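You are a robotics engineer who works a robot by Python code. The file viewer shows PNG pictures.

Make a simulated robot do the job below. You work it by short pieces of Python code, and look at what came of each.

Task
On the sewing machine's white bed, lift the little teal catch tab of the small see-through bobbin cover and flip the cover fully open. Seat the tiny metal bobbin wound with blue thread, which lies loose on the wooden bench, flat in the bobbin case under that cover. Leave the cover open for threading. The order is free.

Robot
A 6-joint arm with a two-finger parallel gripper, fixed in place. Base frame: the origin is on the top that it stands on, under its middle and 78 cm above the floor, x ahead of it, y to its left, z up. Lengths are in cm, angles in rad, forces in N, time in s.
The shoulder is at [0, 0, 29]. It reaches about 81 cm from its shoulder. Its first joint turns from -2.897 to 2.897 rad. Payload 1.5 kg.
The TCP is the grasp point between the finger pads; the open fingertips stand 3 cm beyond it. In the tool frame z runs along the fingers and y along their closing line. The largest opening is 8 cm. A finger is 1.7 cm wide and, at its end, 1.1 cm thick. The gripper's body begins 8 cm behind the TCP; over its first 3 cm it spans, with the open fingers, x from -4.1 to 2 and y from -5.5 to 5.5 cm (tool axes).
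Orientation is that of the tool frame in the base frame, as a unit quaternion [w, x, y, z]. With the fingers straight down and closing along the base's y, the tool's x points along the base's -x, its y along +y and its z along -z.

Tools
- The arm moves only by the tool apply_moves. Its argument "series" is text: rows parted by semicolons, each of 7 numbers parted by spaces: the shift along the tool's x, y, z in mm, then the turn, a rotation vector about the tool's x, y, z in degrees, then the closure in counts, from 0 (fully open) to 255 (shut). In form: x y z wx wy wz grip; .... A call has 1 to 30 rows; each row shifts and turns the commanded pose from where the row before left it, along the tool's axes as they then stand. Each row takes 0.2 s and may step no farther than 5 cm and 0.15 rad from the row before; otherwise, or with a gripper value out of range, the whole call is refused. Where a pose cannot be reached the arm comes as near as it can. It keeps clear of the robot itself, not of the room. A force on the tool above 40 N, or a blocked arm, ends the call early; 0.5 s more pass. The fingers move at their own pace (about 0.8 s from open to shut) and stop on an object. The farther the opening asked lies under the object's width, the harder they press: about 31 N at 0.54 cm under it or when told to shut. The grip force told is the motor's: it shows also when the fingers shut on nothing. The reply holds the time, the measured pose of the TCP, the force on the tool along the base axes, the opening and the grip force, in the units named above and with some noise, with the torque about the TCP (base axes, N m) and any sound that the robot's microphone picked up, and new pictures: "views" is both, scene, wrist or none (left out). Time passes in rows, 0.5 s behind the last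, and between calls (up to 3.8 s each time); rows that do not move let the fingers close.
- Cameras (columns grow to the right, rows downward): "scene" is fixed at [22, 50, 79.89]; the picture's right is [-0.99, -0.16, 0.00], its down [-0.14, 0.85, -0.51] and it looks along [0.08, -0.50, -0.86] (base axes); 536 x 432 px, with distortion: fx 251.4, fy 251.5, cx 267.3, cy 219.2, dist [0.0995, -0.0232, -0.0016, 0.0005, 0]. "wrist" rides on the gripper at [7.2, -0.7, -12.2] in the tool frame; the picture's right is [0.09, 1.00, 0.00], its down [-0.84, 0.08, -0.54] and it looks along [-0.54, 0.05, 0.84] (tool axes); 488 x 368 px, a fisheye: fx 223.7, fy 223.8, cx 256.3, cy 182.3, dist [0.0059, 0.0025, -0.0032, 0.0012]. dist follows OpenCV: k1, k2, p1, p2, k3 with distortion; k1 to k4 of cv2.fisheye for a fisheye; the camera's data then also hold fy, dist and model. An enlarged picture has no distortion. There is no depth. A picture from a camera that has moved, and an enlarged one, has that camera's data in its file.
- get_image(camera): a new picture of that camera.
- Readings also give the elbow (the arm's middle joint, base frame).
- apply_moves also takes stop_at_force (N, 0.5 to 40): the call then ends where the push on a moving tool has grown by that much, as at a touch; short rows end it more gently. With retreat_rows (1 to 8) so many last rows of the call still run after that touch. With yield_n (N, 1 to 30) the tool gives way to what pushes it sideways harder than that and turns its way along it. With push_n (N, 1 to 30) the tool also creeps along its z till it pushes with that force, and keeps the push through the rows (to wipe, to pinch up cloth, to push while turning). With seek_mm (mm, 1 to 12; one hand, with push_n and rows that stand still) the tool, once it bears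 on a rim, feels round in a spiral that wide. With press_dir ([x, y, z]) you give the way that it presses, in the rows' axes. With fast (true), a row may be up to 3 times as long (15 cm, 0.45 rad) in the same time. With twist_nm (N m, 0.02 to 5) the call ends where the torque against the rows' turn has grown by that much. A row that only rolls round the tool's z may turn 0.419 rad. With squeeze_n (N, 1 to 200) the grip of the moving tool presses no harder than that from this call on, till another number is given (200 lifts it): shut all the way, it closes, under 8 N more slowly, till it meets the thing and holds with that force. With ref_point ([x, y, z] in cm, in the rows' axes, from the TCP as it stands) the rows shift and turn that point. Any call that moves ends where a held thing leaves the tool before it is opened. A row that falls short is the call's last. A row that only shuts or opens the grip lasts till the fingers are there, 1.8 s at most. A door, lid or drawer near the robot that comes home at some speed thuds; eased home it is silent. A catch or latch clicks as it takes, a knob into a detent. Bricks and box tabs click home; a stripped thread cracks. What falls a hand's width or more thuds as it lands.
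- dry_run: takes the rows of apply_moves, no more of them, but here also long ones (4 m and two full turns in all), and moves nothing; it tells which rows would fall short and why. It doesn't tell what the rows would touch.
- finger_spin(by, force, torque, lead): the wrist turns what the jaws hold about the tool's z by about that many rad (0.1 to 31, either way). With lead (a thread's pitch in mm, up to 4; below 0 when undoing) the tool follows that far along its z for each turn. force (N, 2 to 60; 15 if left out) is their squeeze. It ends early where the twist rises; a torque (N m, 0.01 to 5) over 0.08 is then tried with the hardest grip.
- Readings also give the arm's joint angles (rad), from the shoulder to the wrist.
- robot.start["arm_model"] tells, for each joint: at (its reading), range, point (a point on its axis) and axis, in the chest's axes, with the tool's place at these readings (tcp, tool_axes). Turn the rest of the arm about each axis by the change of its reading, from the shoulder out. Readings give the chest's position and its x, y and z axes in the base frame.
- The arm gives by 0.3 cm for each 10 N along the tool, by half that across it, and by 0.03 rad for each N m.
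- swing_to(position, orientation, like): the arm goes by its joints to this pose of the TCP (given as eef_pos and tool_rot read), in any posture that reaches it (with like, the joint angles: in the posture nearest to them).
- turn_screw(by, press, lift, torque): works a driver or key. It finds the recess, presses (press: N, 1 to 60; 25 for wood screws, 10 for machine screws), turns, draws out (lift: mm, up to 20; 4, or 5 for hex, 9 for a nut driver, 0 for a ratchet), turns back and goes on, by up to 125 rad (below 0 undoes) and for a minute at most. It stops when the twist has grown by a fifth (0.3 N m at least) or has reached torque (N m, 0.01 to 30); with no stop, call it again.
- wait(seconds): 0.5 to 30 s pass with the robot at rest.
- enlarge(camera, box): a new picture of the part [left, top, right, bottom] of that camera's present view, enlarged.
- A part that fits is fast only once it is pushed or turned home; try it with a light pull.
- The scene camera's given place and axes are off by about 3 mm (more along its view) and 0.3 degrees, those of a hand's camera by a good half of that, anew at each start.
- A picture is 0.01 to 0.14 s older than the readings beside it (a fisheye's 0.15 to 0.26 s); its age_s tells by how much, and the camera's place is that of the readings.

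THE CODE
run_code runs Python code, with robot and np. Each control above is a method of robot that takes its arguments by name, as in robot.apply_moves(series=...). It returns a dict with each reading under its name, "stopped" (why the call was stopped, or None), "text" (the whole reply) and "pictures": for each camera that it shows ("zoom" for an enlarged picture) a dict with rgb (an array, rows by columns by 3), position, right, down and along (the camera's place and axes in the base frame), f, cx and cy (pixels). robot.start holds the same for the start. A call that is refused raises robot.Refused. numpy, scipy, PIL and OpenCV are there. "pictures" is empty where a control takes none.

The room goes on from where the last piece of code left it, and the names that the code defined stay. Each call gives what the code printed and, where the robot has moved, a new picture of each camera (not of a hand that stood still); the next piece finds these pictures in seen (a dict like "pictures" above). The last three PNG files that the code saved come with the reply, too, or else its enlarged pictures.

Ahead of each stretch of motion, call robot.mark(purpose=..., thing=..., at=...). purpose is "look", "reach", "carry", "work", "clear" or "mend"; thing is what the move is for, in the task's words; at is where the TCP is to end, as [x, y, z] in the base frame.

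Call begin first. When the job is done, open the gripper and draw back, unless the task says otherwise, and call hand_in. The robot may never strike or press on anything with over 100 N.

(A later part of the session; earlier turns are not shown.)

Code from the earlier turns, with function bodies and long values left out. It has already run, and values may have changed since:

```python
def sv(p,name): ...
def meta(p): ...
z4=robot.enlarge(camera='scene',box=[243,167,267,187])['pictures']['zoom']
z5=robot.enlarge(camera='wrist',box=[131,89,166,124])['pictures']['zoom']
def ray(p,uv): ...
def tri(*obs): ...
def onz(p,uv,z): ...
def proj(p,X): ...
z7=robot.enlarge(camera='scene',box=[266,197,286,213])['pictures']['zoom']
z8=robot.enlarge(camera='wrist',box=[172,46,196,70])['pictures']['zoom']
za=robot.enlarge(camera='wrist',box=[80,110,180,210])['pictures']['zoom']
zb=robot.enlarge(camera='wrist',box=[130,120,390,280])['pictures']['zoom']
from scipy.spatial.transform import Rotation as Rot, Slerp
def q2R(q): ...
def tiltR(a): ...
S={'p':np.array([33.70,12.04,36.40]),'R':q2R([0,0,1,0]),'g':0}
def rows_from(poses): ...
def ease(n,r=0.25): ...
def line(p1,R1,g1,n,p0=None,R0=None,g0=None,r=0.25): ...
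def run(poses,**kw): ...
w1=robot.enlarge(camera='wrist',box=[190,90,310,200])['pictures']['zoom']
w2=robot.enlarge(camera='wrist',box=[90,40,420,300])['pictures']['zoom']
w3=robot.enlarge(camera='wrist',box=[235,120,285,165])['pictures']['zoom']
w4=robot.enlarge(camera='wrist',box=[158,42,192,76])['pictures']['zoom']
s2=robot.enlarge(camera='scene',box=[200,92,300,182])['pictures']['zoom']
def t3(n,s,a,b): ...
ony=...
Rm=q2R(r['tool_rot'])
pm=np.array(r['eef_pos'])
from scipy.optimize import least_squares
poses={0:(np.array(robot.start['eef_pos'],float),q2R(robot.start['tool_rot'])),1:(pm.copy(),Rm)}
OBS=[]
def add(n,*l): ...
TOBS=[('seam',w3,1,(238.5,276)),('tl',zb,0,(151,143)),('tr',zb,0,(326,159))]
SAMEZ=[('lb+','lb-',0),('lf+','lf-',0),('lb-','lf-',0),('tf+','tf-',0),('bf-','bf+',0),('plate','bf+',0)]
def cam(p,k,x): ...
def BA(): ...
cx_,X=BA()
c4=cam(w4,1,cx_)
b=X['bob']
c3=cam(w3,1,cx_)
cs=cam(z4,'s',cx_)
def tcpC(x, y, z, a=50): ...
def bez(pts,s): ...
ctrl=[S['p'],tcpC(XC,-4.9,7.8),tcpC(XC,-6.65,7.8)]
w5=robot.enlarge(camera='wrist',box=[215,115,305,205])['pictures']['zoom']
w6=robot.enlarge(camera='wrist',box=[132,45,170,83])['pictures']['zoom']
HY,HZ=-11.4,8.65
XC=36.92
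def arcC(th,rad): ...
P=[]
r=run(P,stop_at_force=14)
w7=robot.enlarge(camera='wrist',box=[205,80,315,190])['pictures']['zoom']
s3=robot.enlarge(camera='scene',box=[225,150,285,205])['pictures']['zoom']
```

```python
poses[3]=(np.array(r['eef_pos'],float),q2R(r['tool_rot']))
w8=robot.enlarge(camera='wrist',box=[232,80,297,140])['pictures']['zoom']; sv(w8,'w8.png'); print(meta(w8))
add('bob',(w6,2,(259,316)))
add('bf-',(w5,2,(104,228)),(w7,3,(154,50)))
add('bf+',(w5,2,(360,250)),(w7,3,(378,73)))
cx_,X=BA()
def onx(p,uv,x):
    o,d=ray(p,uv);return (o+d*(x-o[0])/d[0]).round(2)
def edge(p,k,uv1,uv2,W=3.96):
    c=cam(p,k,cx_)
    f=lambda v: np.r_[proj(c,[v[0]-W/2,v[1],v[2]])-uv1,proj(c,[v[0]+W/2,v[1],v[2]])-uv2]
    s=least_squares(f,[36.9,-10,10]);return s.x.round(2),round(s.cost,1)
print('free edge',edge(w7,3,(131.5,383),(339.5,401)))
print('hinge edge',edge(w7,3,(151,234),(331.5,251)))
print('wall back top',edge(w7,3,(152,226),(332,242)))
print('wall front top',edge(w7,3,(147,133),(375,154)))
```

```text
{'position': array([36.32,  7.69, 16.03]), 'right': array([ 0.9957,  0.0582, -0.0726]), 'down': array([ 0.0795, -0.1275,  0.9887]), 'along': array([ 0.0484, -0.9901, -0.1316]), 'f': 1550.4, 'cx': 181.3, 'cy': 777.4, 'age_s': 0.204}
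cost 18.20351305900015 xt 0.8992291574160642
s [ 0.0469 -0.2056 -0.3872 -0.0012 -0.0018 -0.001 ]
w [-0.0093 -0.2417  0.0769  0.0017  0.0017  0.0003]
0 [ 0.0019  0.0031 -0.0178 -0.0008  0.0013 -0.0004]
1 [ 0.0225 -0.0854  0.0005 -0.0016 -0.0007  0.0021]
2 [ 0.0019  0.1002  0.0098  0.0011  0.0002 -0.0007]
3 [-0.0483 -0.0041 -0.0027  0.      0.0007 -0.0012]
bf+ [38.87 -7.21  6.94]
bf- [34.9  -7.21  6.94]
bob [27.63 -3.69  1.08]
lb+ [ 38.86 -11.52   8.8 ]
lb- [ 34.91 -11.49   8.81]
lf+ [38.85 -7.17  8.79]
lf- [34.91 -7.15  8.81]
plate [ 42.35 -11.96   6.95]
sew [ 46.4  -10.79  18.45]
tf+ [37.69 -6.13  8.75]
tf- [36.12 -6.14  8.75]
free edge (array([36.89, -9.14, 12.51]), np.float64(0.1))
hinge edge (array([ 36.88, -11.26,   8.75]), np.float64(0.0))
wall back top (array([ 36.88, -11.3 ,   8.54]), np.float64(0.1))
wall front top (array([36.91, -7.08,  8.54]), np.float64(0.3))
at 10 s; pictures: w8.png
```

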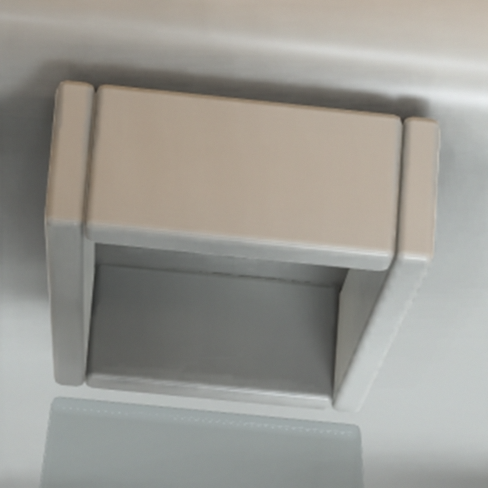

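```python
ths=[63,68,74,80,86,91,95,98,100.5,102]
P=[(tcpC(XC,*arcC(th,4.5)),tiltR(50),255) for th in ths]
r=run(P,stop_at_force=3.5)
poses[4]=(np.array(r['eef_pos'],float),q2R(r['tool_rot']))
w9=robot.enlarge(camera='wrist',box=[200,55,325,185])['pictures']['zoom']; sv(w9,'w9.png'); print(meta(w9))
```

```text
clock: 12.5
eef_pos: [36.93, -9.17, 14.39]
tool_rot: [0.297, 0.641, 0.641, -0.299]
contact_force: [-0.1, 0.8, 0.3]
ft_torque: [0.04, 0.04, 0.0]
grip_width: 0.0
gripper_force: 23.8
joint angles: [-0.211, 0.648, 0.0, 1.937, -1.358, 1.285, 2.159]
elbow: [20.19, 4.28, 51.21]
joints allow a turn about the tool's z of: [0.698, -5.061]
chest position: [0.07, 0.06, 28.99]
chest axes: [[1.0, 0.0, 0.0], [0.0, 1.0, 0.0], [0.0, 0.0, 1.0]]
stopped in row 10: the force on the tool changed by as much as was asked; the commanded pose now lies on the row's line, as far along as the tool got
STOPPED stopped in row 10: the force on the tool changed by as much as was asked; the commanded pose now lies on the row's line, as far along as the tool got
cmd [36.93 -9.17 14.39] err [0. 0. 0.] [0. 0. 0.]
{'position': array([36.31,  4.79, 16.68]), 'right': array([ 0.9957,  0.0579, -0.0723]), 'down': array([ 0.0791, -0.1254,  0.989 ]), 'along': array([ 0.0482, -0.9904, -0.1293]), 'f': 723.5, 'cx': 219.2, 'cy': 478.6, 'age_s': 0.196}
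at 12 s; pictures: scene, wrist, w9.png
```

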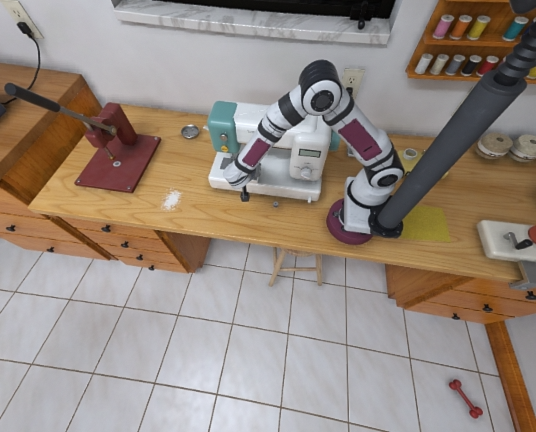

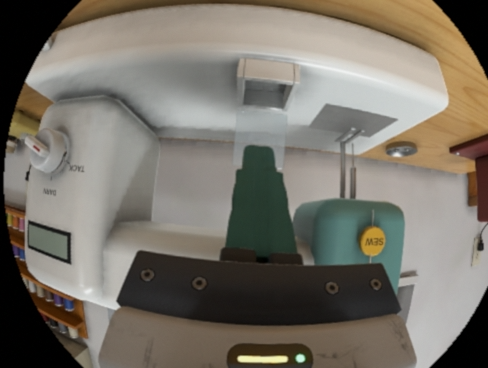

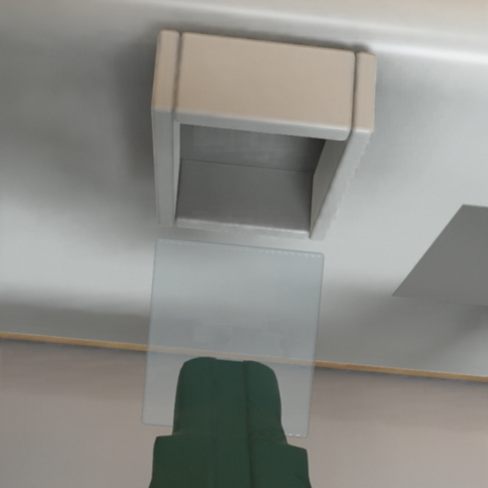

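```python
print('free edge',edge(w9,4,(142,423),(308.5,437)))
print('hinge edge',edge(w9,4,(156,239),(325,253)))
print('wall back top',edge(w9,4,(158,225),(325,240)))
print('wall front top',edge(w9,4,(151,109),(373,131)))
print('C',poses[4][0]+poses[4][1].apply([-.85,0,3]))
w10=robot.enlarge(camera='wrist',box=[222,100,297,178])['pictures']['zoom']; sv(w10,'w10.png'); print(meta(w10))
w11=robot.enlarge(camera='wrist',box=[230,50,305,120])['pictures']['zoom']; sv(w11,'w11.png'); print(meta(w11))
w12=robot.enlarge(camera='wrist',box=[90,150,330,300])['pictures']['zoom']; sv(w12,'w12.png'); print(meta(w12))
```

```text
free edge (array([ 36.93, -12.08,  13.24]), np.float64(0.0))
hinge edge (array([ 36.93, -11.27,   9.02]), np.float64(1.1))
wall back top (array([ 36.93, -11.41,   8.62]), np.float64(0.3))
wall front top (array([36.93, -7.12,  8.62]), np.float64(0.2))
C [ 36.923317   -12.01153308  13.10619897]
{'position': array([36.31,  4.79, 16.68]), 'right': array([ 0.9957,  0.0579, -0.0723]), 'down': array([ 0.0791, -0.1254,  0.989 ]), 'along': array([ 0.0482, -0.9904, -0.1293]), 'f': 1316.5, 'cx': 223.7, 'cy': 512.9, 'age_s': 0.196}
{'position': array([36.31,  4.79, 16.68]), 'right': array([ 0.9957,  0.0579, -0.0723]), 'down': array([ 0.0791, -0.1254,  0.989 ]), 'along': array([ 0.0482, -0.9904, -0.1293]), 'f': 1232.2, 'cx': 171.3, 'cy': 840.2, 'age_s': 0.196}
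{'position': array([36.31,  4.79, 16.68]), 'right': array([ 0.9957,  0.0579, -0.0723]), 'down': array([ 0.0791, -0.1254,  0.989 ]), 'along': array([ 0.0482, -0.9904, -0.1293]), 'f': 343.8, 'cx': 357.8, 'cy': 148.0, 'age_s': 0.196}
at 12 s; pictures: w10.png, w11.png, w12.png
```

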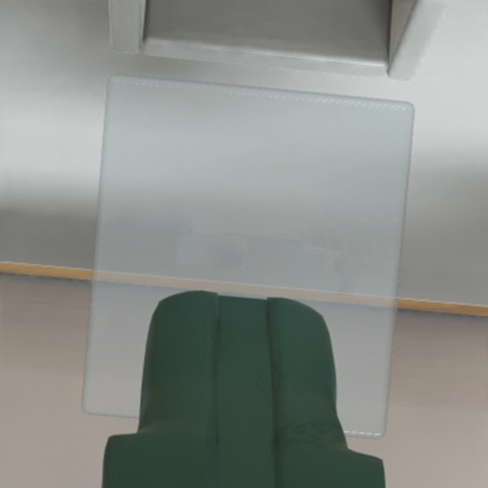

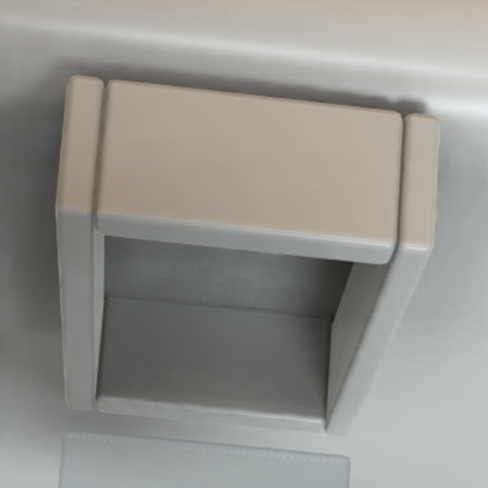

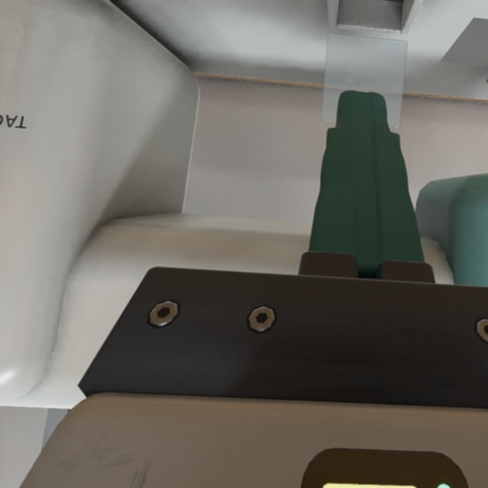

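```python
r2=robot.wait(seconds=0.8);print(r2['text'])
c11=cam(w11,4,cx_)
print('floor back',ony(c11,(105,297),-11.0),ony(c11,(333,318),-11.0))
print('back wall top inner',ony(c11,(99,396),-11.0),ony(c11,(326,418),-11.0))
print('back wall top inner z',onz(c11,(99,396),8.6),onz(c11,(326,418),8.6))
print('front wall top inner',onz(c11,(103,235),8.6),onz(c11,(385,265),8.6))
c12=cam(w12,4,cx_)
for y in (-11,-12,-13,-16,-19,-21): print(y,ony(c12,(230,217),y),ony(c12,(95,232),y),ony(c12,(65,280),y),ony(c12,(55,340),y))
```

```text
clock: 13.3
eef_pos: [36.93, -9.17, 14.39]
tool_rot: [0.297, 0.641, 0.641, -0.299]
contact_force: [0.0, 0.3, -0.4]
mean force: [-0.25, 0.11, 0.02]
ft_torque: [0.02, 0.0, 0.01]
grip_width: 0.0
gripper_force: 23.4
joint angles: [-0.211, 0.648, 0.0, 1.937, -1.358, 1.285, 2.159]
elbow: [20.19, 4.28, 51.21]
chest position: [0.07, 0.06, 28.99]
chest axes: [[1.0, 0.0, 0.0], [0.0, 1.0, 0.0], [0.0, 0.0, 1.0]]
floor back [ 35.36 -11.     7.19] [ 38.5  -11.     7.16]
back wall top inner [ 35.39 -11.     8.62] [ 38.48 -11.     8.62]
back wall top inner z [ 35.39 -11.04   8.6 ] [ 38.49 -11.04   8.6 ]
front wall top inner [35.44 -7.49  8.6 ] [38.49 -7.51  8.6 ]
-11 [ 31.4  -11.    18.07] [ 25.8 -11.   19.1] [ 24.92 -11.    21.13] [ 24.95 -11.    23.51]
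-12 [ 31.11 -12.    18.16] [ 25.15 -12.    19.25] [ 24.21 -12.    21.42] [ 24.24 -12.    23.95]
-13 [ 30.81 -13.    18.25] [ 24.49 -13.    19.41] [ 23.5 -13.   21.7] [ 23.53 -13.    24.38]
-16 [ 29.92 -16.    18.53] [ 22.54 -16.    19.88] [ 21.37 -16.    22.56] [ 21.41 -16.    25.69]
-19 [ 29.03 -19.    18.8 ] [ 20.58 -19.    20.35] [ 19.25 -19.    23.42] [ 19.29 -19.    27.  ]
-21 [ 28.44 -21.    18.98] [ 19.27 -21.    20.66] [ 17.83 -21.    23.99] [ 17.87 -21.    27.88]
at 13 s; pictures: scene, wrist
```

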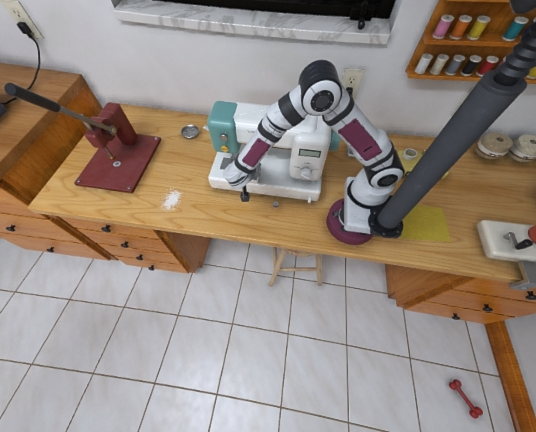

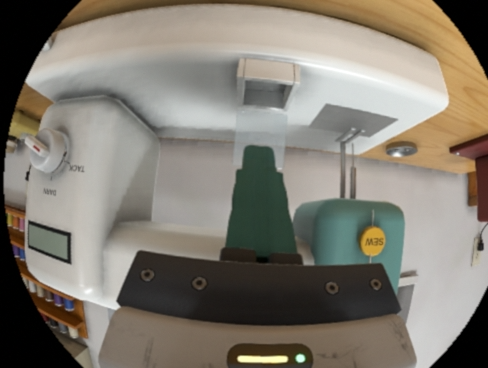

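```python
S['R']=tiltR(50)
p0=S['p'].copy();d=np.array([0,-0.985,-0.174])
P=[(p0+d*s,tiltR(50),255) for s in (0.08,0.15)]
r=run(P)
poses[5]=(np.array(r['eef_pos'],float),q2R(r['tool_rot']))
w13=robot.enlarge(camera='wrist',box=[200,55,325,185])['pictures']['zoom']; sv(w13,'w13.png'); print(meta(w13))
```

```text
clock: 13.8
eef_pos: [36.93, -9.17, 14.39]
tool_rot: [0.297, 0.642, 0.641, -0.298]
contact_force: [1.8, 3.8, -1.1]
ft_torque: [0.08, -0.02, 0.05]
grip_width: 0.0
gripper_force: 23.9
joint angles: [-0.211, 0.646, 0.0, 1.939, -1.358, 1.283, 2.161]
elbow: [20.38, 4.13, 51.21]
joints allow a turn about the tool's z of: [0.698, -5.061]
chest position: [0.07, 0.06, 28.99]
chest axes: [[1.0, 0.0, 0.0], [0.0, 1.0, 0.0], [0.0, 0.0, 1.0]]
cmd [36.93 -9.32 14.36] err [0.   0.15 0.03] [ 0.24  0.04 -0.11]
{'position': array([36.28,  4.78, 16.7 ]), 'right': array([ 0.9956,  0.0592, -0.0718]), 'down': array([ 0.0789, -0.1268,  0.9888]), 'along': array([ 0.0495, -0.9902, -0.1308]), 'f': 723.5, 'cx': 219.2, 'cy': 478.6, 'age_s': 0.22}
at 14 s; pictures: scene, wrist, w13.png
```

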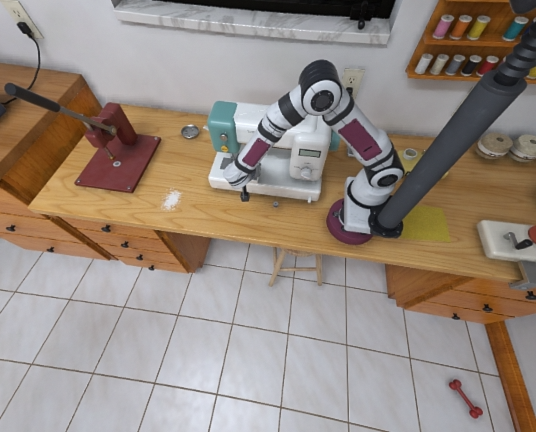

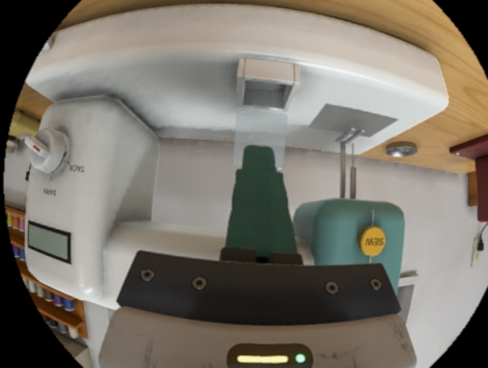

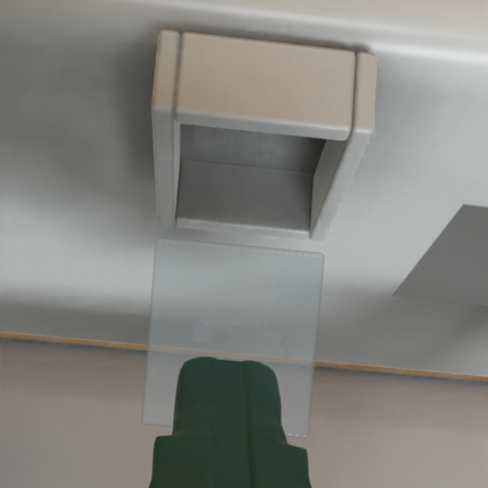

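```python
A2=20
GP=np.array([0.25,0,3])
def tcpG(p): return np.array(p,float)-tiltR(A2).apply(GP)
grasp=tcpG([27.63,-3.65,0.72]); pre=grasp-tiltR(A2).apply([0,0,2.5])
print(grasp,pre)
ctrl=[S['p'],[36.0,-1.5,15.2],pre-tiltR(A2).apply([0,0,6]),pre]
P=[]
for s in ease(12):
    P.append((bez(ctrl,s),tiltR(50+(A2-50)*s),255+(147-255)*np.clip((s-.15)/.6,0,1)))
for p,R,g in P: print((p+R.apply([-.85,0,3])).round(1),(p+R.apply([.85,0,3])).round(1),(p+R.apply([-4.1,0,-8])).round(1),round(g))
place=tcpG([36.9,-9.27,8.95])
chk=P+[(grasp,tiltR(A2),147)]+line(grasp+[0,0,11],tiltR(A2),200,5,p0=grasp,R0=tiltR(A2))+line(place,tiltR(A2),200,5,p0=grasp+[0,0,11],R0=tiltR(A2))
print(robot.dry_run(series=rows_from(chk))['text'])
```

```text
[27.63       -2.85886273  3.6245829 ] [27.63       -2.00381237  5.97381445]
[ 36.9 -11.7  13.1] [ 36.9 -10.6  11.8] [36.9 -5.5 22.7] 255
[ 36.6 -10.5  13.1] [36.6 -9.3 11.8] [36.6 -4.5 22.9] 255
[35.9 -8.6 12.9] [35.9 -7.4 11.7] [35.9 -3.2 23. ] 252
[34.8 -6.8 12.4] [34.8 -5.6 11.3] [34.8 -1.9 22.8] 232
[33.4 -5.4 11.6] [33.4 -4.1 10.6] [33.4 -1.1 22.3] 212
[31.9 -4.4 10.6] [31.9 -3.   9.7] [31.9 -0.7 21.5] 192
[30.5 -3.7  9.4] [30.5 -2.3  8.5] [30.5 -0.7 20.4] 172
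[29.2 -3.4  7.9] [29.2 -1.9  7.1] [29.2 -1.  19.1] 152
[28.3 -3.3  6.3] [28.3 -1.8  5.5] [28.3 -1.6 17.6] 147
[27.8 -3.5  4.7] [27.8 -2.   4.1] [27.8 -2.4 16.1] 147
[27.6 -3.7  3.8] [27.6 -2.2  3.2] [27.6 -2.9 15.2] 147
[27.6 -3.8  3.4] [27.6 -2.2  2.9] [27.6 -3.1 14.9] 147
every row is in reach
at 14 s; pictures: scene, wrist
```

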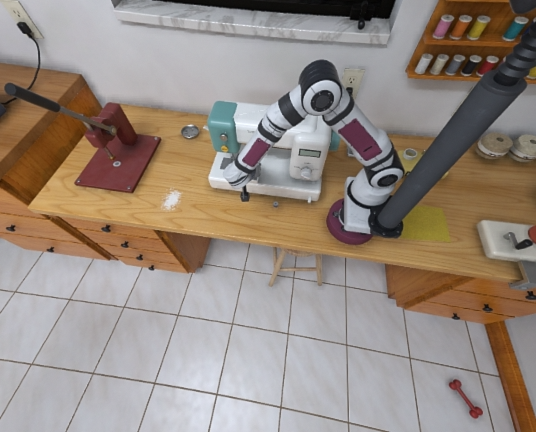

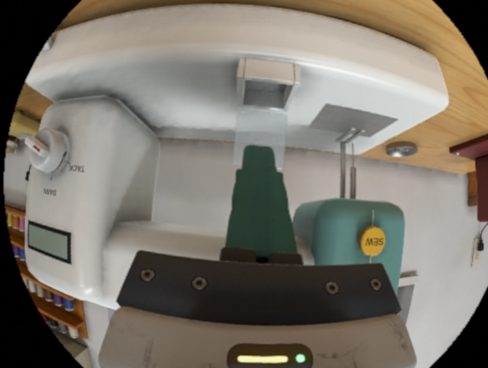

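```python
robot.mark(purpose='reach',thing='bobbin with blue thread',at=[float(v) for v in grasp.round(1)])
P=[(p,R,255 if i<3 else 147) for i,(p,R,g) in enumerate(P)]
r=run(P)
poses[6]=(np.array(r['eef_pos'],float),q2R(r['tool_rot']))
w14=robot.enlarge(camera='wrist',box=[215,95,300,175])['pictures']['zoom']; sv(w14,'w14.png'); print(meta(w14))
w15=robot.enlarge(camera='wrist',box=[320,175,440,330])['pictures']['zoom']; sv(w15,'w15.png'); print(meta(w15))
s4=robot.enlarge(camera='scene',box=[230,150,300,215])['pictures']['zoom']; sv(s4,'s4.png')
```

```text
clock: 16.7
eef_pos: [27.39, -2.12, 5.86]
tool_rot: [0.121, 0.697, 0.697, -0.121]
contact_force: [-0.4, 0.3, 0.3]
ft_torque: [0.01, -0.03, 0.0]
grip_width: 3.39
gripper_force: 0.0
joint angles: [-0.197, 0.534, 0.0, 2.344, -0.963, 0.546, 2.407]
elbow: [17.58, 3.37, 53.52]
joints allow a turn about the tool's z of: [0.524, -5.411]
chest position: [0.07, 0.06, 28.99]
chest axes: [[1.0, 0.0, 0.0], [0.0, 1.0, 0.0], [0.0, 0.0, 1.0]]
cmd [27.63 -2.    5.97] err [-0.24 -0.12 -0.11] [0.3 0.  0. ]
{'position': array([26.76,  8.77, 14.79]), 'right': array([ 0.9957,  0.0874, -0.03  ]), 'down': array([ 0.0768, -0.6028,  0.7941]), 'along': array([ 0.0514, -0.793 , -0.607 ]), 'f': 1204.1, 'cx': 236.5, 'cy': 514.2, 'age_s': 0.225}
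{'position': array([26.76,  8.77, 14.79]), 'right': array([ 0.9957,  0.0874, -0.03  ]), 'down': array([ 0.0768, -0.6028,  0.7941]), 'along': array([ 0.0514, -0.793 , -0.607 ]), 'f': 433.7, 'cx': -111.8, 'cy': 18.3, 'age_s': 0.225}
at 17 s; pictures: scene, wrist, w14.png, w15.png, s4.png
```

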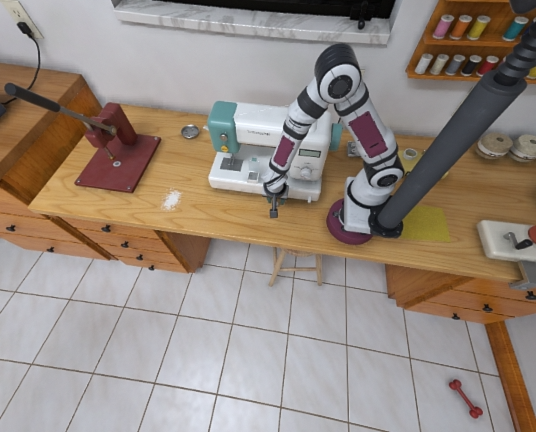

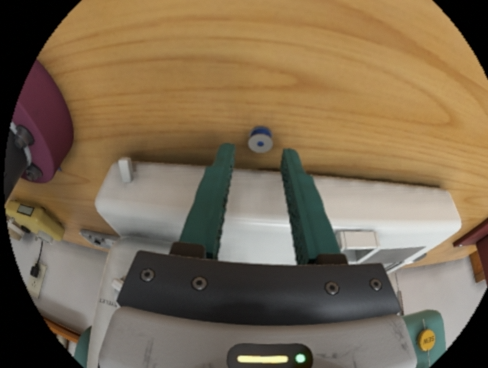

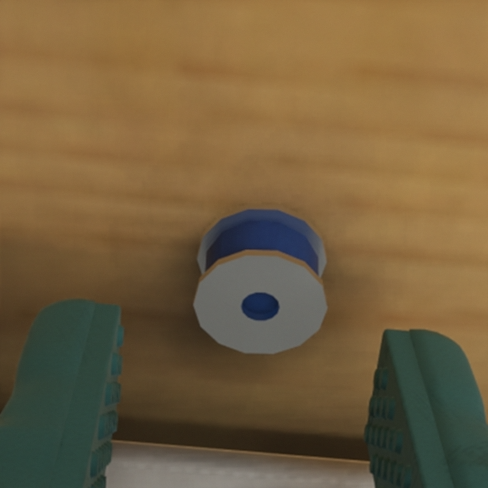

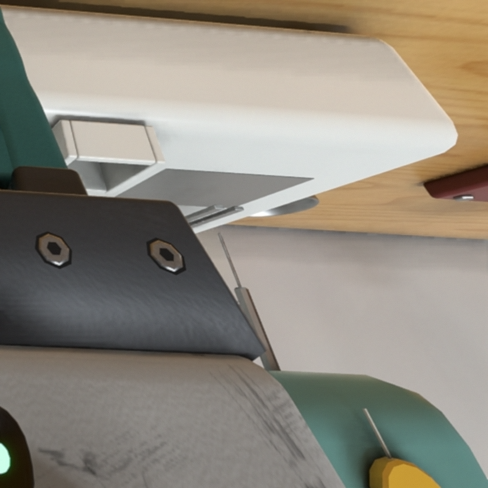

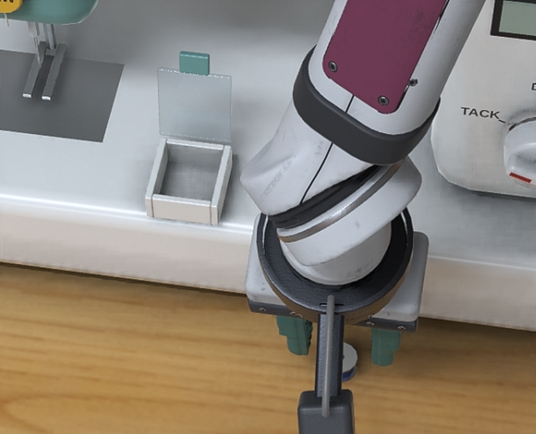

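```python
add('bob',(w14,6,(260.5,306.5)))
add('bf-',(w9,4,(158,30)));add('bf+',(w9,4,(377,54)))
cx_,X=BA()
c14=cam(w14,6,cx_)
for z in (1.05,1.15): print(z,onz(c14,(260.5,306.5),z),onz(c14,(193.5,303),z),onz(c14,(327.5,308),z))
print('bottom front',onz(c14,(262,209),0))
# fingertip corners in the tool frame
def intool(c,k,uv,axis,val):
    o,d=ray(c,uv);p,R=poses[k];e=cx_.get(k,np.zeros(6));o=R.inv().apply(o-p-e[:3]);d=R.inv().apply(d);return (o+d*(val-o[axis])/d[axis]).round(2)
for uv in [(120,305),(386,329),(97,301),(410,329),(60,301),(440,333)]: print(uv,intool(c14,6,uv,2,3.0),intool(c14,6,uv,0,.85))
print('bobbin in tool',poses[6][1].inv().apply(X['bob']-poses[6][0]))
```

```text
cost 20.299856183541717 xt 0.9186105099557672
s [ 0.0431 -0.1833 -0.3425 -0.0014 -0.0009 -0.    ]
w [ 0.0107 -0.2365  0.0961  0.0021  0.0021 -0.0009]
0 [ 0.0076  0.0017 -0.0039 -0.0011  0.0014 -0.0004]
1 [ 0.0186 -0.0922  0.0102 -0.0021 -0.0007  0.002 ]
2 [-0.0018  0.0911  0.0192  0.0008  0.0003 -0.0007]
3 [-0.0477 -0.011   0.0107 -0.0004  0.0007 -0.0012]
4 [-0.0295  0.0069 -0.0258  0.0006  0.0005 -0.0006]
5 [ 0.  0.  0.  0. -0.  0.]
6 [ 0.0382  0.019  -0.0145  0.0007 -0.0008  0.0008]
bf+ [38.88 -7.24  6.92]
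bf- [34.9  -7.24  6.92]
bob [27.61 -3.73  1.06]
lb+ [ 38.86 -11.55   8.78]
lb- [ 34.91 -11.53   8.79]
lf+ [38.85 -7.2   8.77]
lf- [34.91 -7.18  8.78]
plate [ 42.35 -11.99   6.92]
sew [ 46.42 -10.81  18.42]
tf+ [37.69 -6.16  8.73]
tf- [36.12 -6.16  8.73]
1.05 [27.61 -3.74  1.05] [26.6  -3.79  1.05] [28.62 -3.65  1.05]
1.15 [27.6  -3.65  1.15] [26.6  -3.7   1.15] [28.61 -3.56  1.15]
bottom front [27.51 -2.75  0.  ]
(120, 305) [ 0.79 -1.81  3.  ] [ 0.85 -1.8   2.86]
(386, 329) [0.78 1.77 3.  ] [0.85 1.74 2.83]
(97, 301) [ 0.82 -2.12  3.  ] [ 0.85 -2.11  2.92]
(410, 329) [0.81 2.1  3.  ] [0.85 2.08 2.9 ]
(60, 301) [ 0.77 -2.6   3.  ] [ 0.85 -2.58  2.81]
(440, 333) [0.79 2.51 3.  ] [0.85 2.48 2.85]
bobbin in tool [0.09846951 0.22296313 5.06556863]
at 17 s; pictures: none, as the robot has not moved
```

```python
S['p']=np.array(r['eef_pos'],float)+[0.08,0.02,0.0]
grasp=tcpG([27.61,-3.70,0.62])
r=run(line(grasp,tiltR(A2),147,5))
e=np.array(r['eef_pos'])-grasp
poses[7]=(np.array(r['eef_pos'],float),q2R(r['tool_rot']))
w16=robot.enlarge(camera='wrist',box=[225,115,295,180])['pictures']['zoom']; sv(w16,'w16.png'); print(meta(w16))
if abs(e[2])<0.15 and abs(e[1])<0.3 and abs(e[0])<0.3:
    r=run([(S['p'],S['R'],255)],squeeze_n=9)
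    poses[8]=(np.array(r['eef_pos'],float),q2R(r['tool_rot']))
    w17=robot.enlarge(camera='wrist',box=[225,115,295,180])['pictures']['zoom']; sv(w17,'w17.png'); print(meta(w17))
```

```text
clock: 18.2
eef_pos: [27.73, -2.91, 3.74]
tool_rot: [0.122, 0.697, 0.696, -0.122]
contact_force: [0.0, 0.8, -0.7]
ft_torque: [0.0, 0.01, 0.02]
grip_width: 3.39
gripper_force: 0.0
joint angles: [-0.171, 0.618, 0.0, 2.332, -1.086, 0.487, 2.546]
elbow: [19.48, 3.27, 51.8]
joints allow a turn about the tool's z of: [0.349, -5.585]
chest position: [0.07, 0.06, 28.99]
chest axes: [[1.0, 0.0, 0.0], [0.0, 1.0, 0.0], [0.0, 0.0, 1.0]]
cmd [27.61 -2.91  3.52] err [ 0.12 -0.    0.22] [ 0.13 -0.01 -0.08]
{'position': array([27.05,  8.07, 12.52]), 'right': array([ 0.9958,  0.0861, -0.0292]), 'down': array([ 0.0755, -0.6034,  0.7939]), 'along': array([ 0.0508, -0.7928, -0.6074]), 'f': 1498.2, 'cx': 217.5, 'cy': 486.1, 'age_s': 0.219}
at 18 s; pictures: scene, wrist, w16.png
```

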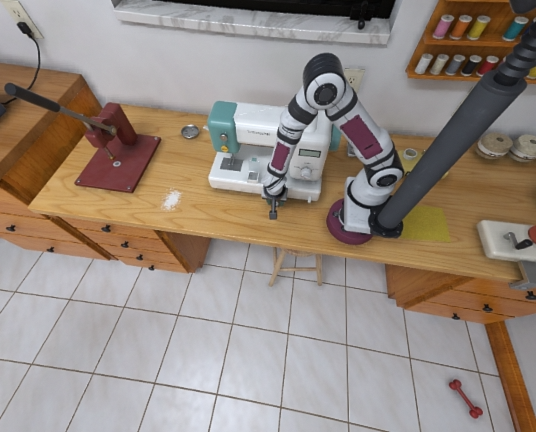

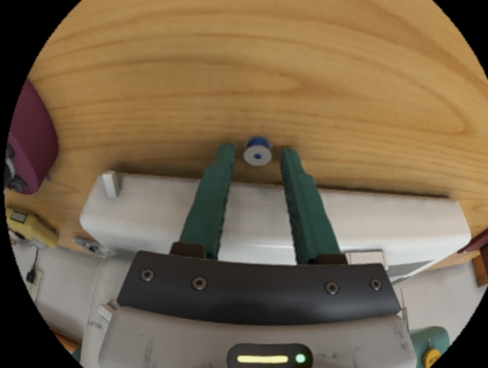

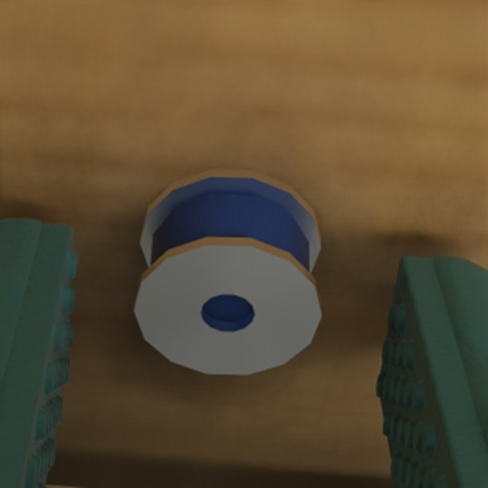

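```python
c16=cam(w16,7,cx_);print(onz(c16,(228,312.5),1.1),poses[7][1].inv().apply(onz(c16,(228,312.5),1.1)-poses[7][0]))
p1=S['p']+[-0.1,0,-0.25]
r=run([(p1,S['R'],147),(p1,S['R'],255)],squeeze_n=9)
poses[8]=(np.array(r['eef_pos'],float),q2R(r['tool_rot']))
w17=robot.enlarge(camera='wrist',box=[225,115,295,180])['pictures']['zoom']; sv(w17,'w17.png'); print(meta(w17))
```

```text
[27.58 -3.6   1.1 ] [ 0.24819303 -0.14968284  2.71738758]
clock: 19.8
eef_pos: [27.6, -2.87, 3.37]
tool_rot: [0.122, 0.697, 0.696, -0.122]
contact_force: [0.6, 0.0, -0.7]
ft_torque: [0.0, 0.0, -0.01]
grip_width: 1.86
gripper_force: 7.0
joint angles: [-0.171, 0.625, 0.0, 2.335, -1.103, 0.482, 2.567]
elbow: [19.55, 3.66, 51.49]
joints allow a turn about the tool's z of: [0.349, -5.585]
chest position: [0.07, 0.06, 28.99]
chest axes: [[1.0, 0.0, 0.0], [0.0, 1.0, 0.0], [0.0, 0.0, 1.0]]
cmd [27.51 -2.91  3.27] err [0.09 0.04 0.1 ] [ 0.13 -0.01 -0.08]
{'position': array([26.95,  8.09, 12.26]), 'right': array([ 0.9957,  0.0879, -0.0301]), 'down': array([ 0.0771, -0.6026,  0.7943]), 'along': array([ 0.0516, -0.7932, -0.6067]), 'f': 1498.2, 'cx': 217.5, 'cy': 486.1, 'age_s': 0.195}
at 20 s; pictures: scene, wrist, w17.png
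```

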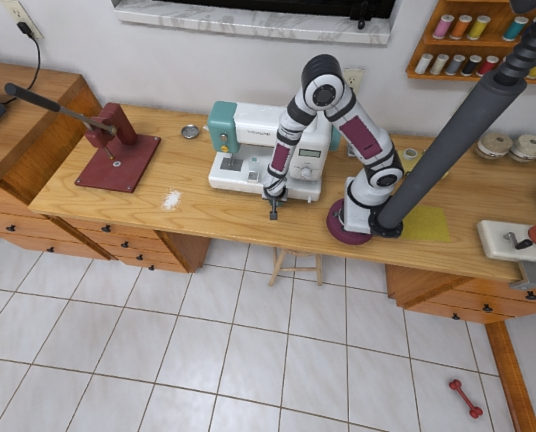

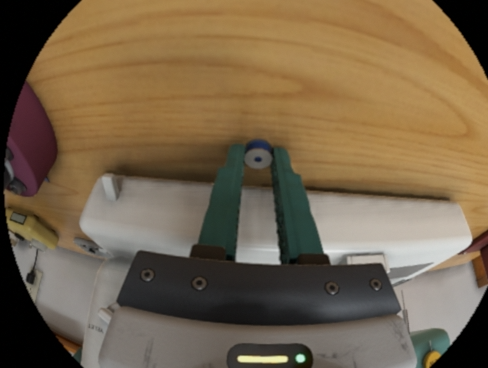

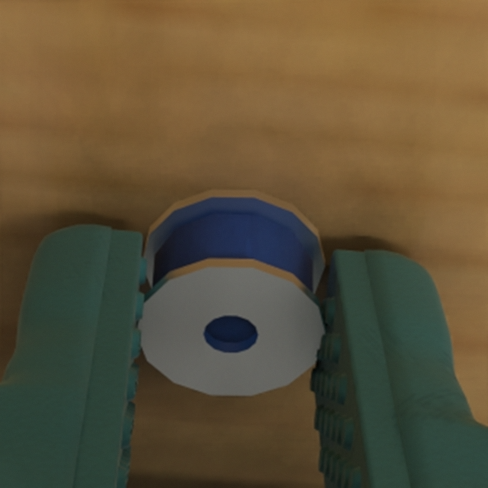

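```python
c17=cam(w17,8,cx_);bt=onz(c17,(230.5,334),1.1);boff=bt-poses[8][0];print(bt,boff)
place=np.array([36.9-boff[0],-9.3-boff[1],11.76]);over=place+[0,0.1,1.3];print(place)
ctrl=[S['p'],[27.6,-1.0,12.5],[33,-2.5,17],[36.9,-8.0,16.5],over]
P=[(bez(ctrl,s),tiltR(A2),255) for s in ease(14)]
for p,R,g in P: print('bobbin bottom',(p+boff-[0,0,1.1]).round(1),'tip',(p+R.apply([-.85,0,3])).round(1),'body',(p+R.apply([-4.1,5.5,-8])).round(1))
print(robot.dry_run(series=rows_from(P))['text'])
```

```text
[27.53 -3.65  1.1 ] [-0.07 -0.78 -2.27]
[36.97 -8.52 11.76]
bobbin bottom [27.5 -3.6  0.4] tip [27.5 -4.6  1.2] body [33.  -3.9 12.7]
bobbin bottom [27.5 -3.3  1.8] tip [27.6 -4.4  2.7] body [33.1 -3.7 14.1]
bobbin bottom [27.9 -3.1  4. ] tip [28.  -4.1  4.8] body [33.5 -3.4 16.3]
bobbin bottom [28.7 -3.   6.6] tip [28.8 -4.   7.4] body [34.3 -3.3 18.8]
bobbin bottom [29.9 -3.3  8.6] tip [29.9 -4.3  9.5] body [35.4 -3.6 20.9]
bobbin bottom [31.1 -3.9 10.2] tip [31.2 -4.9 11. ] body [36.7 -4.2 22.5]
bobbin bottom [32.5 -4.7 11.3] tip [32.5 -5.7 12.1] body [38.  -5.  23.6]
bobbin bottom [33.8 -5.7 11.9] tip [33.8 -6.7 12.7] body [39.3 -6.  24.2]
bobbin bottom [34.9 -6.7 12. ] tip [35.  -7.8 12.9] body [40.5 -7.1 24.3]
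bobbin bottom [35.9 -7.8 11.8] tip [35.9 -8.8 12.6] body [41.4 -8.1 24.1]
bobbin bottom [36.5 -8.6 11.1] tip [36.6 -9.7 11.9] body [42.1 -8.9 23.4]
bobbin bottom [36.8 -9.  10.4] tip [ 36.9 -10.1  11.2] body [42.4 -9.4 22.7]
bobbin bottom [36.9 -9.2  9.9] tip [ 37.  -10.2  10.7] body [42.5 -9.5 22.2]
bobbin bottom [36.9 -9.2  9.7] tip [ 37.  -10.2  10.5] body [42.5 -9.5 22. ]
every row is in reach
at 20 s; pictures: scene, wrist
```

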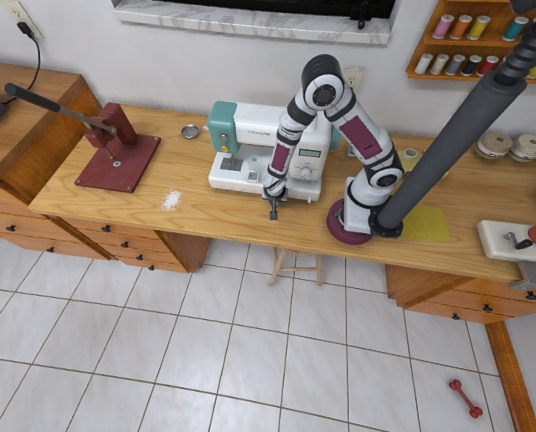

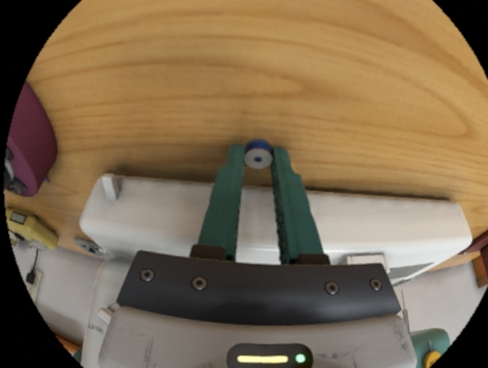

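```python
robot.mark(purpose='carry',thing='bobbin with blue thread into the bobbin case',at=[float(v) for v in place.round(1)])
r=run(P)
poses[9]=(np.array(r['eef_pos'],float),q2R(r['tool_rot']))
w18=robot.enlarge(camera='wrist',box=[210,95,310,205])['pictures']['zoom']; sv(w18,'w18.png'); print(meta(w18))
w19=robot.enlarge(camera='wrist',box=[225,115,295,180])['pictures']['zoom']; sv(w19,'w19.png'); print(meta(w19))
s5=robot.enlarge(camera='scene',box=[215,135,290,205])['pictures']['zoom']; sv(s5,'s5.png')
```

```text
clock: 23.0
eef_pos: [37.17, -8.4, 13.2]
tool_rot: [0.122, 0.696, 0.697, -0.121]
contact_force: [-0.2, -0.2, -0.2]
ft_torque: [0.0, 0.03, 0.0]
grip_width: 1.83
gripper_force: 7.1
joint angles: [0.019, 0.496, 0.0, 1.955, -0.75, 0.876, 1.714]
elbow: [16.85, -0.27, 54.05]
joints allow a turn about the tool's z of: [1.222, -4.712]
chest position: [0.07, 0.06, 28.99]
chest axes: [[1.0, 0.0, 0.0], [0.0, 1.0, 0.0], [0.0, 0.0, 1.0]]
cmd [36.97 -8.42 13.06] err [0.2  0.02 0.14] [ 0.21 -0.07  0.09]
{'position': array([36.29,  2.61, 22.  ]), 'right': array([ 0.9958,  0.0864, -0.0298]), 'down': array([ 0.0761, -0.6019,  0.7949]), 'along': array([ 0.0507, -0.7938, -0.606 ]), 'f': 933.3, 'cx': 226.6, 'cy': 390.9, 'age_s': 0.215}
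{'position': array([36.29,  2.61, 22.  ]), 'right': array([ 0.9958,  0.0864, -0.0298]), 'down': array([ 0.0761, -0.6019,  0.7949]), 'along': array([ 0.0507, -0.7938, -0.606 ]), 'f': 1498.2, 'cx': 217.5, 'cy': 486.1, 'age_s': 0.215}
at 23 s; pictures: scene, wrist, w18.png, w19.png, s5.png
```

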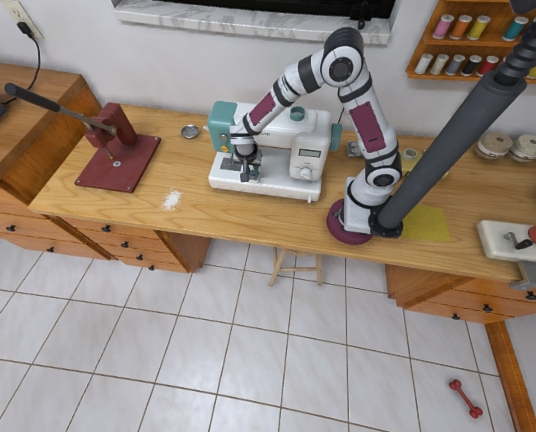

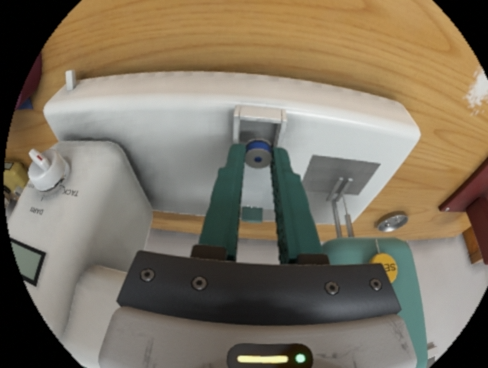

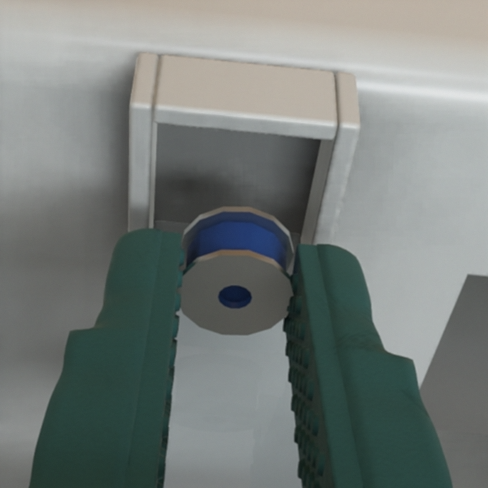

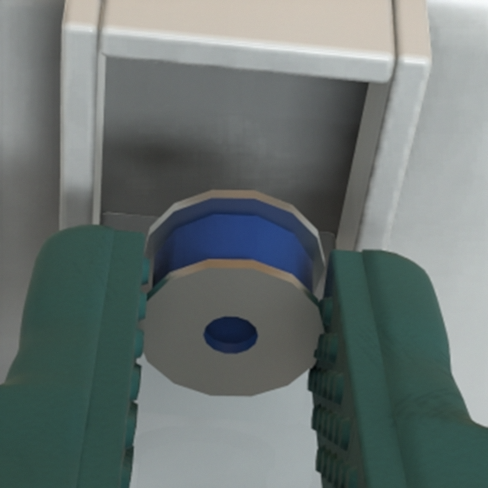

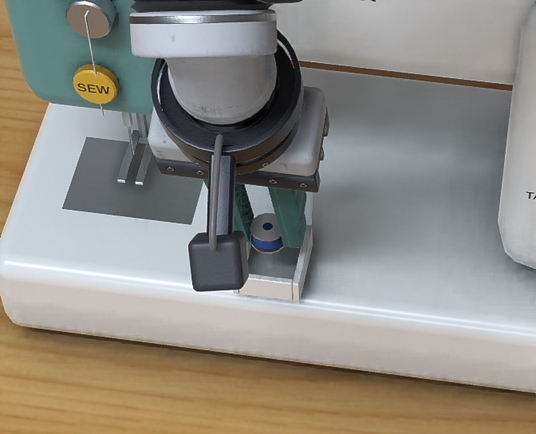

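```python
c19=cam(w19,9,cx_)
print('front wall top outer',edge(w19,9,(61,24),(432,58)))
print('front wall top inner',edge(w19,9,(104,52),(389,82),W=3.16))
print('floor back',edge(w19,9,(102,212),(338,233),W=3.16))
print(onz(c19,(104,52),8.6),onz(c19,(389,82),8.6),onz(c19,(102,212),7.17),onz(c19,(338,233),7.17))
print('bobbin top',onz(c19,(231,334.5),poses[9][0][2]+boff[2]))
```

```text
front wall top outer (array([36.79, -7.14,  8.48]), np.float64(0.1))
front wall top inner (array([36.84, -7.68,  8.2 ]), np.float64(3.4))
floor back (array([ 36.81, -11.12,   6.98]), np.float64(0.1))
[35.28 -7.36  8.6 ] [38.35 -7.4   8.6 ] [ 35.24 -10.94   7.17] [ 38.36 -10.95   7.17]
bobbin top [36.86 -9.06 10.93]
at 23 s; pictures: none, as the robot has not moved
```

```python
p1=S['p']+[-0.06,-0.15,-1.42]
r=run(line(p1,tiltR(A2),255,6,r=0.45),stop_at_force=3)
poses[10]=(np.array(r['eef_pos'],float),q2R(r['tool_rot']))
w20=robot.enlarge(camera='wrist',box=[222,110,298,182])['pictures']['zoom']; sv(w20,'w20.png'); print(meta(w20))
s6=robot.enlarge(camera='scene',box=[238,160,272,190])['pictures']['zoom']; sv(s6,'s6.png')
```

```text
clock: 24.4
eef_pos: [37.01, -8.37, 11.79]
tool_rot: [0.122, 0.697, 0.696, -0.122]
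contact_force: [0.4, 0.3, 0.1]
ft_torque: [0.03, 0.0, 0.0]
grip_width: 1.83
gripper_force: 7.4
joint angles: [0.023, 0.527, 0.0, 1.967, -0.763, 0.833, 1.758]
elbow: [17.55, -0.6, 53.14]
joints allow a turn about the tool's z of: [1.222, -4.712]
chest position: [0.07, 0.06, 28.99]
chest axes: [[1.0, 0.0, 0.0], [0.0, 1.0, 0.0], [0.0, 0.0, 1.0]]
cmd [36.91 -8.57 11.64] err [0.1  0.2  0.15] [ 0.13 -0.01 -0.08]
{'position': array([36.24,  2.46, 20.5 ]), 'right': array([ 0.9957,  0.0873, -0.0309]), 'down': array([ 0.0774, -0.6023,  0.7944]), 'along': array([ 0.0507, -0.7934, -0.6065]), 'f': 1372.0, 'cx': 219.7, 'cy': 476.7, 'age_s': 0.209}
at 24 s; pictures: scene, wrist, w20.png, s6.png
```

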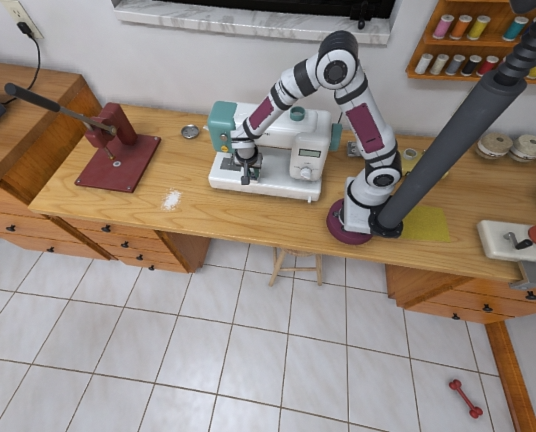

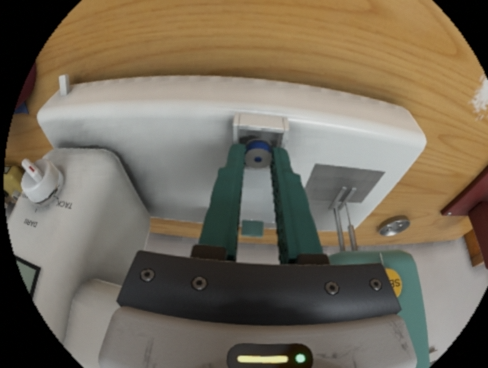

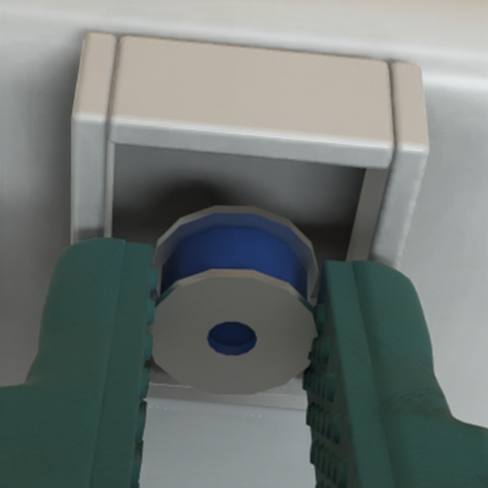

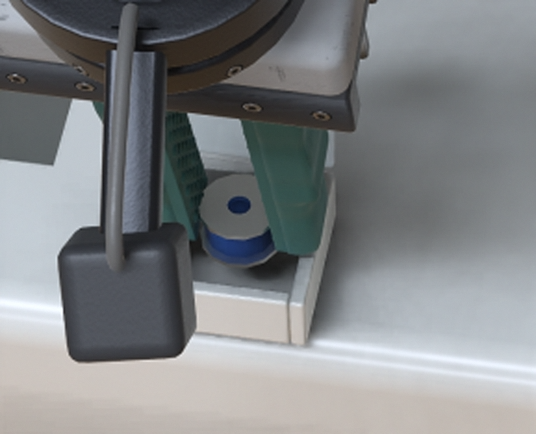

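```python
END=np.array([35.0,2.0,25.0])
robot.mark(purpose='clear',thing='bobbin in the bobbin case',at=[float(v) for v in END])
r=run([(S['p'],S['R'],168)])
poses[11]=(np.array(r['eef_pos'],float),q2R(r['tool_rot']))
w21=robot.enlarge(camera='wrist',box=[222,110,298,182])['pictures']['zoom']; sv(w21,'w21.png'); print(meta(w21))
s7=robot.enlarge(camera='scene',box=[238,160,272,190])['pictures']['zoom']; sv(s7,'s7.png')
```

```text
clock: 25.0
eef_pos: [37.01, -8.37, 11.79]
tool_rot: [0.122, 0.697, 0.696, -0.122]
contact_force: [0.3, 0.0, -0.3]
mean force: [-0.21, -0.09, -0.28]
ft_torque: [-0.02, -0.04, -0.02]
grip_width: 2.76
gripper_force: 0.1
joint angles: [0.023, 0.527, 0.0, 1.967, -0.763, 0.833, 1.758]
elbow: [17.55, -0.6, 53.14]
joints allow a turn about the tool's z of: [1.222, -4.712]
chest position: [0.07, 0.06, 28.99]
chest axes: [[1.0, 0.0, 0.0], [0.0, 1.0, 0.0], [0.0, 0.0, 1.0]]
cmd [36.91 -8.57 11.64] err [0.1  0.2  0.15] [ 0.13 -0.01 -0.08]
{'position': array([36.24,  2.46, 20.5 ]), 'right': array([ 0.9957,  0.0874, -0.0308]), 'down': array([ 0.0774, -0.6023,  0.7944]), 'along': array([ 0.0509, -0.7934, -0.6066]), 'f': 1372.0, 'cx': 219.7, 'cy': 476.7, 'age_s': 0.207}
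at 25 s; pictures: scene, wrist, w21.png, s7.png
```

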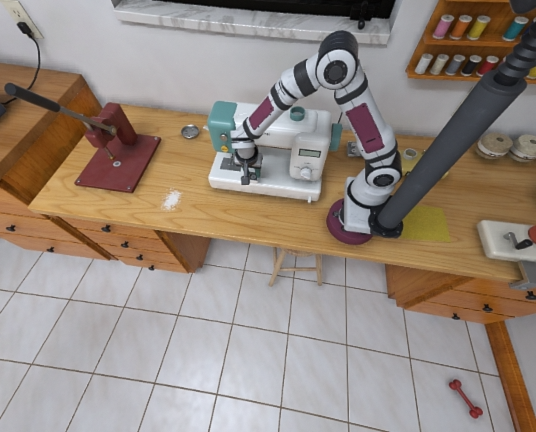

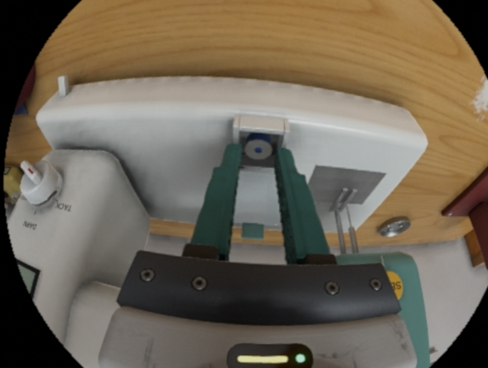

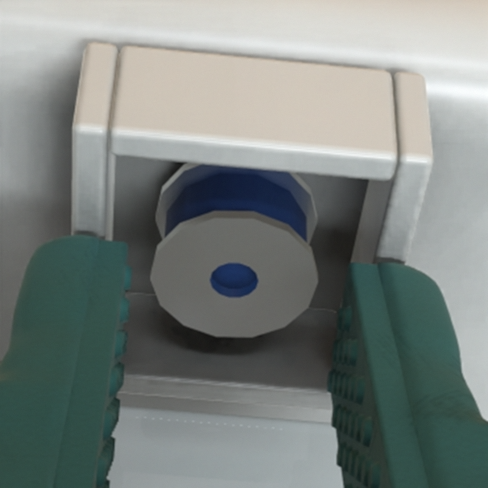

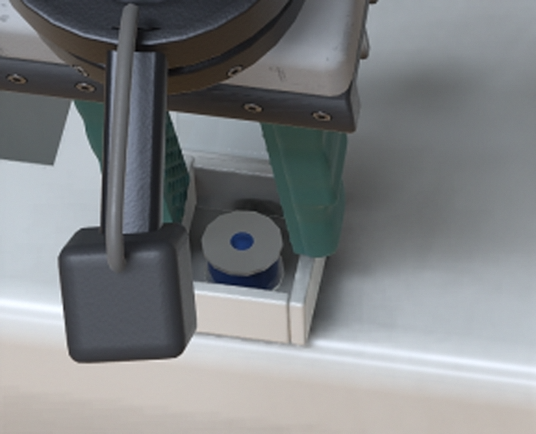

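```python
END=np.array([37.0,1.0,24.0])
robot.mark(purpose='clear',thing='bobbin case and its open cover',at=[float(v) for v in END])
ctrl=[S['p'],S['p']+[0,2.5,5.5],END]
P=[(bez(ctrl,s),tiltR(A2),168 if s<0.35 else 0) for s in ease(9)]
r=run(P)
poses[12]=(np.array(r['eef_pos'],float),q2R(r['tool_rot']))
s8=robot.enlarge(camera='scene',box=[236,156,274,188])['pictures']['zoom']; sv(s8,'s8.png'); print(meta(s8))
w22=robot.enlarge(camera='wrist',box=[225,105,295,180])['pictures']['zoom']; sv(w22,'w22.png'); print(meta(w22))
s9=robot.enlarge(camera='scene',box=[190,85,360,225])['pictures']['zoom']; sv(s9,'s9.png')
```

```text
clock: 27.1
eef_pos: [37.1, 0.96, 24.26]
tool_rot: [0.125, 0.695, 0.697, -0.122]
contact_force: [-0.2, -0.2, 0.2]
ft_torque: [0.02, -0.01, -0.04]
grip_width: 8.0
gripper_force: 0.0
joint angles: [-0.234, 0.318, 0.0, 1.773, -0.763, 1.368, 1.585]
elbow: [11.88, 2.79, 56.45]
joints allow a turn about the tool's z of: [1.396, -4.538]
chest position: [0.07, 0.06, 28.99]
chest axes: [[1.0, 0.0, 0.0], [0.0, 1.0, 0.0], [0.0, 0.0, 1.0]]
cmd [37.  1. 24.] err [ 0.1  -0.04  0.26] [-0.12 -0.21  0.2 ]
{'position': array([22.  , 50.  , 79.89]), 'right': array([-0.9871, -0.16  ,  0.    ]), 'down': array([-0.1375,  0.8484, -0.5112]), 'along': array([ 0.0818, -0.5046, -0.8595]), 'f': 3449.1, 'cx': 435.8, 'cy': 860.4, 'age_s': 0.067}
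{'position': array([36.34, 12.03, 32.9 ]), 'right': array([ 0.9955,  0.0901, -0.0297]), 'down': array([ 0.078 , -0.5994,  0.7967]), 'along': array([ 0.054 , -0.7954, -0.6037]), 'f': 1383.2, 'cx': 219.1, 'cy': 502.2, 'age_s': 0.198}
at 27 s; pictures: scene, wrist, s8.png, w22.png, s9.png
```

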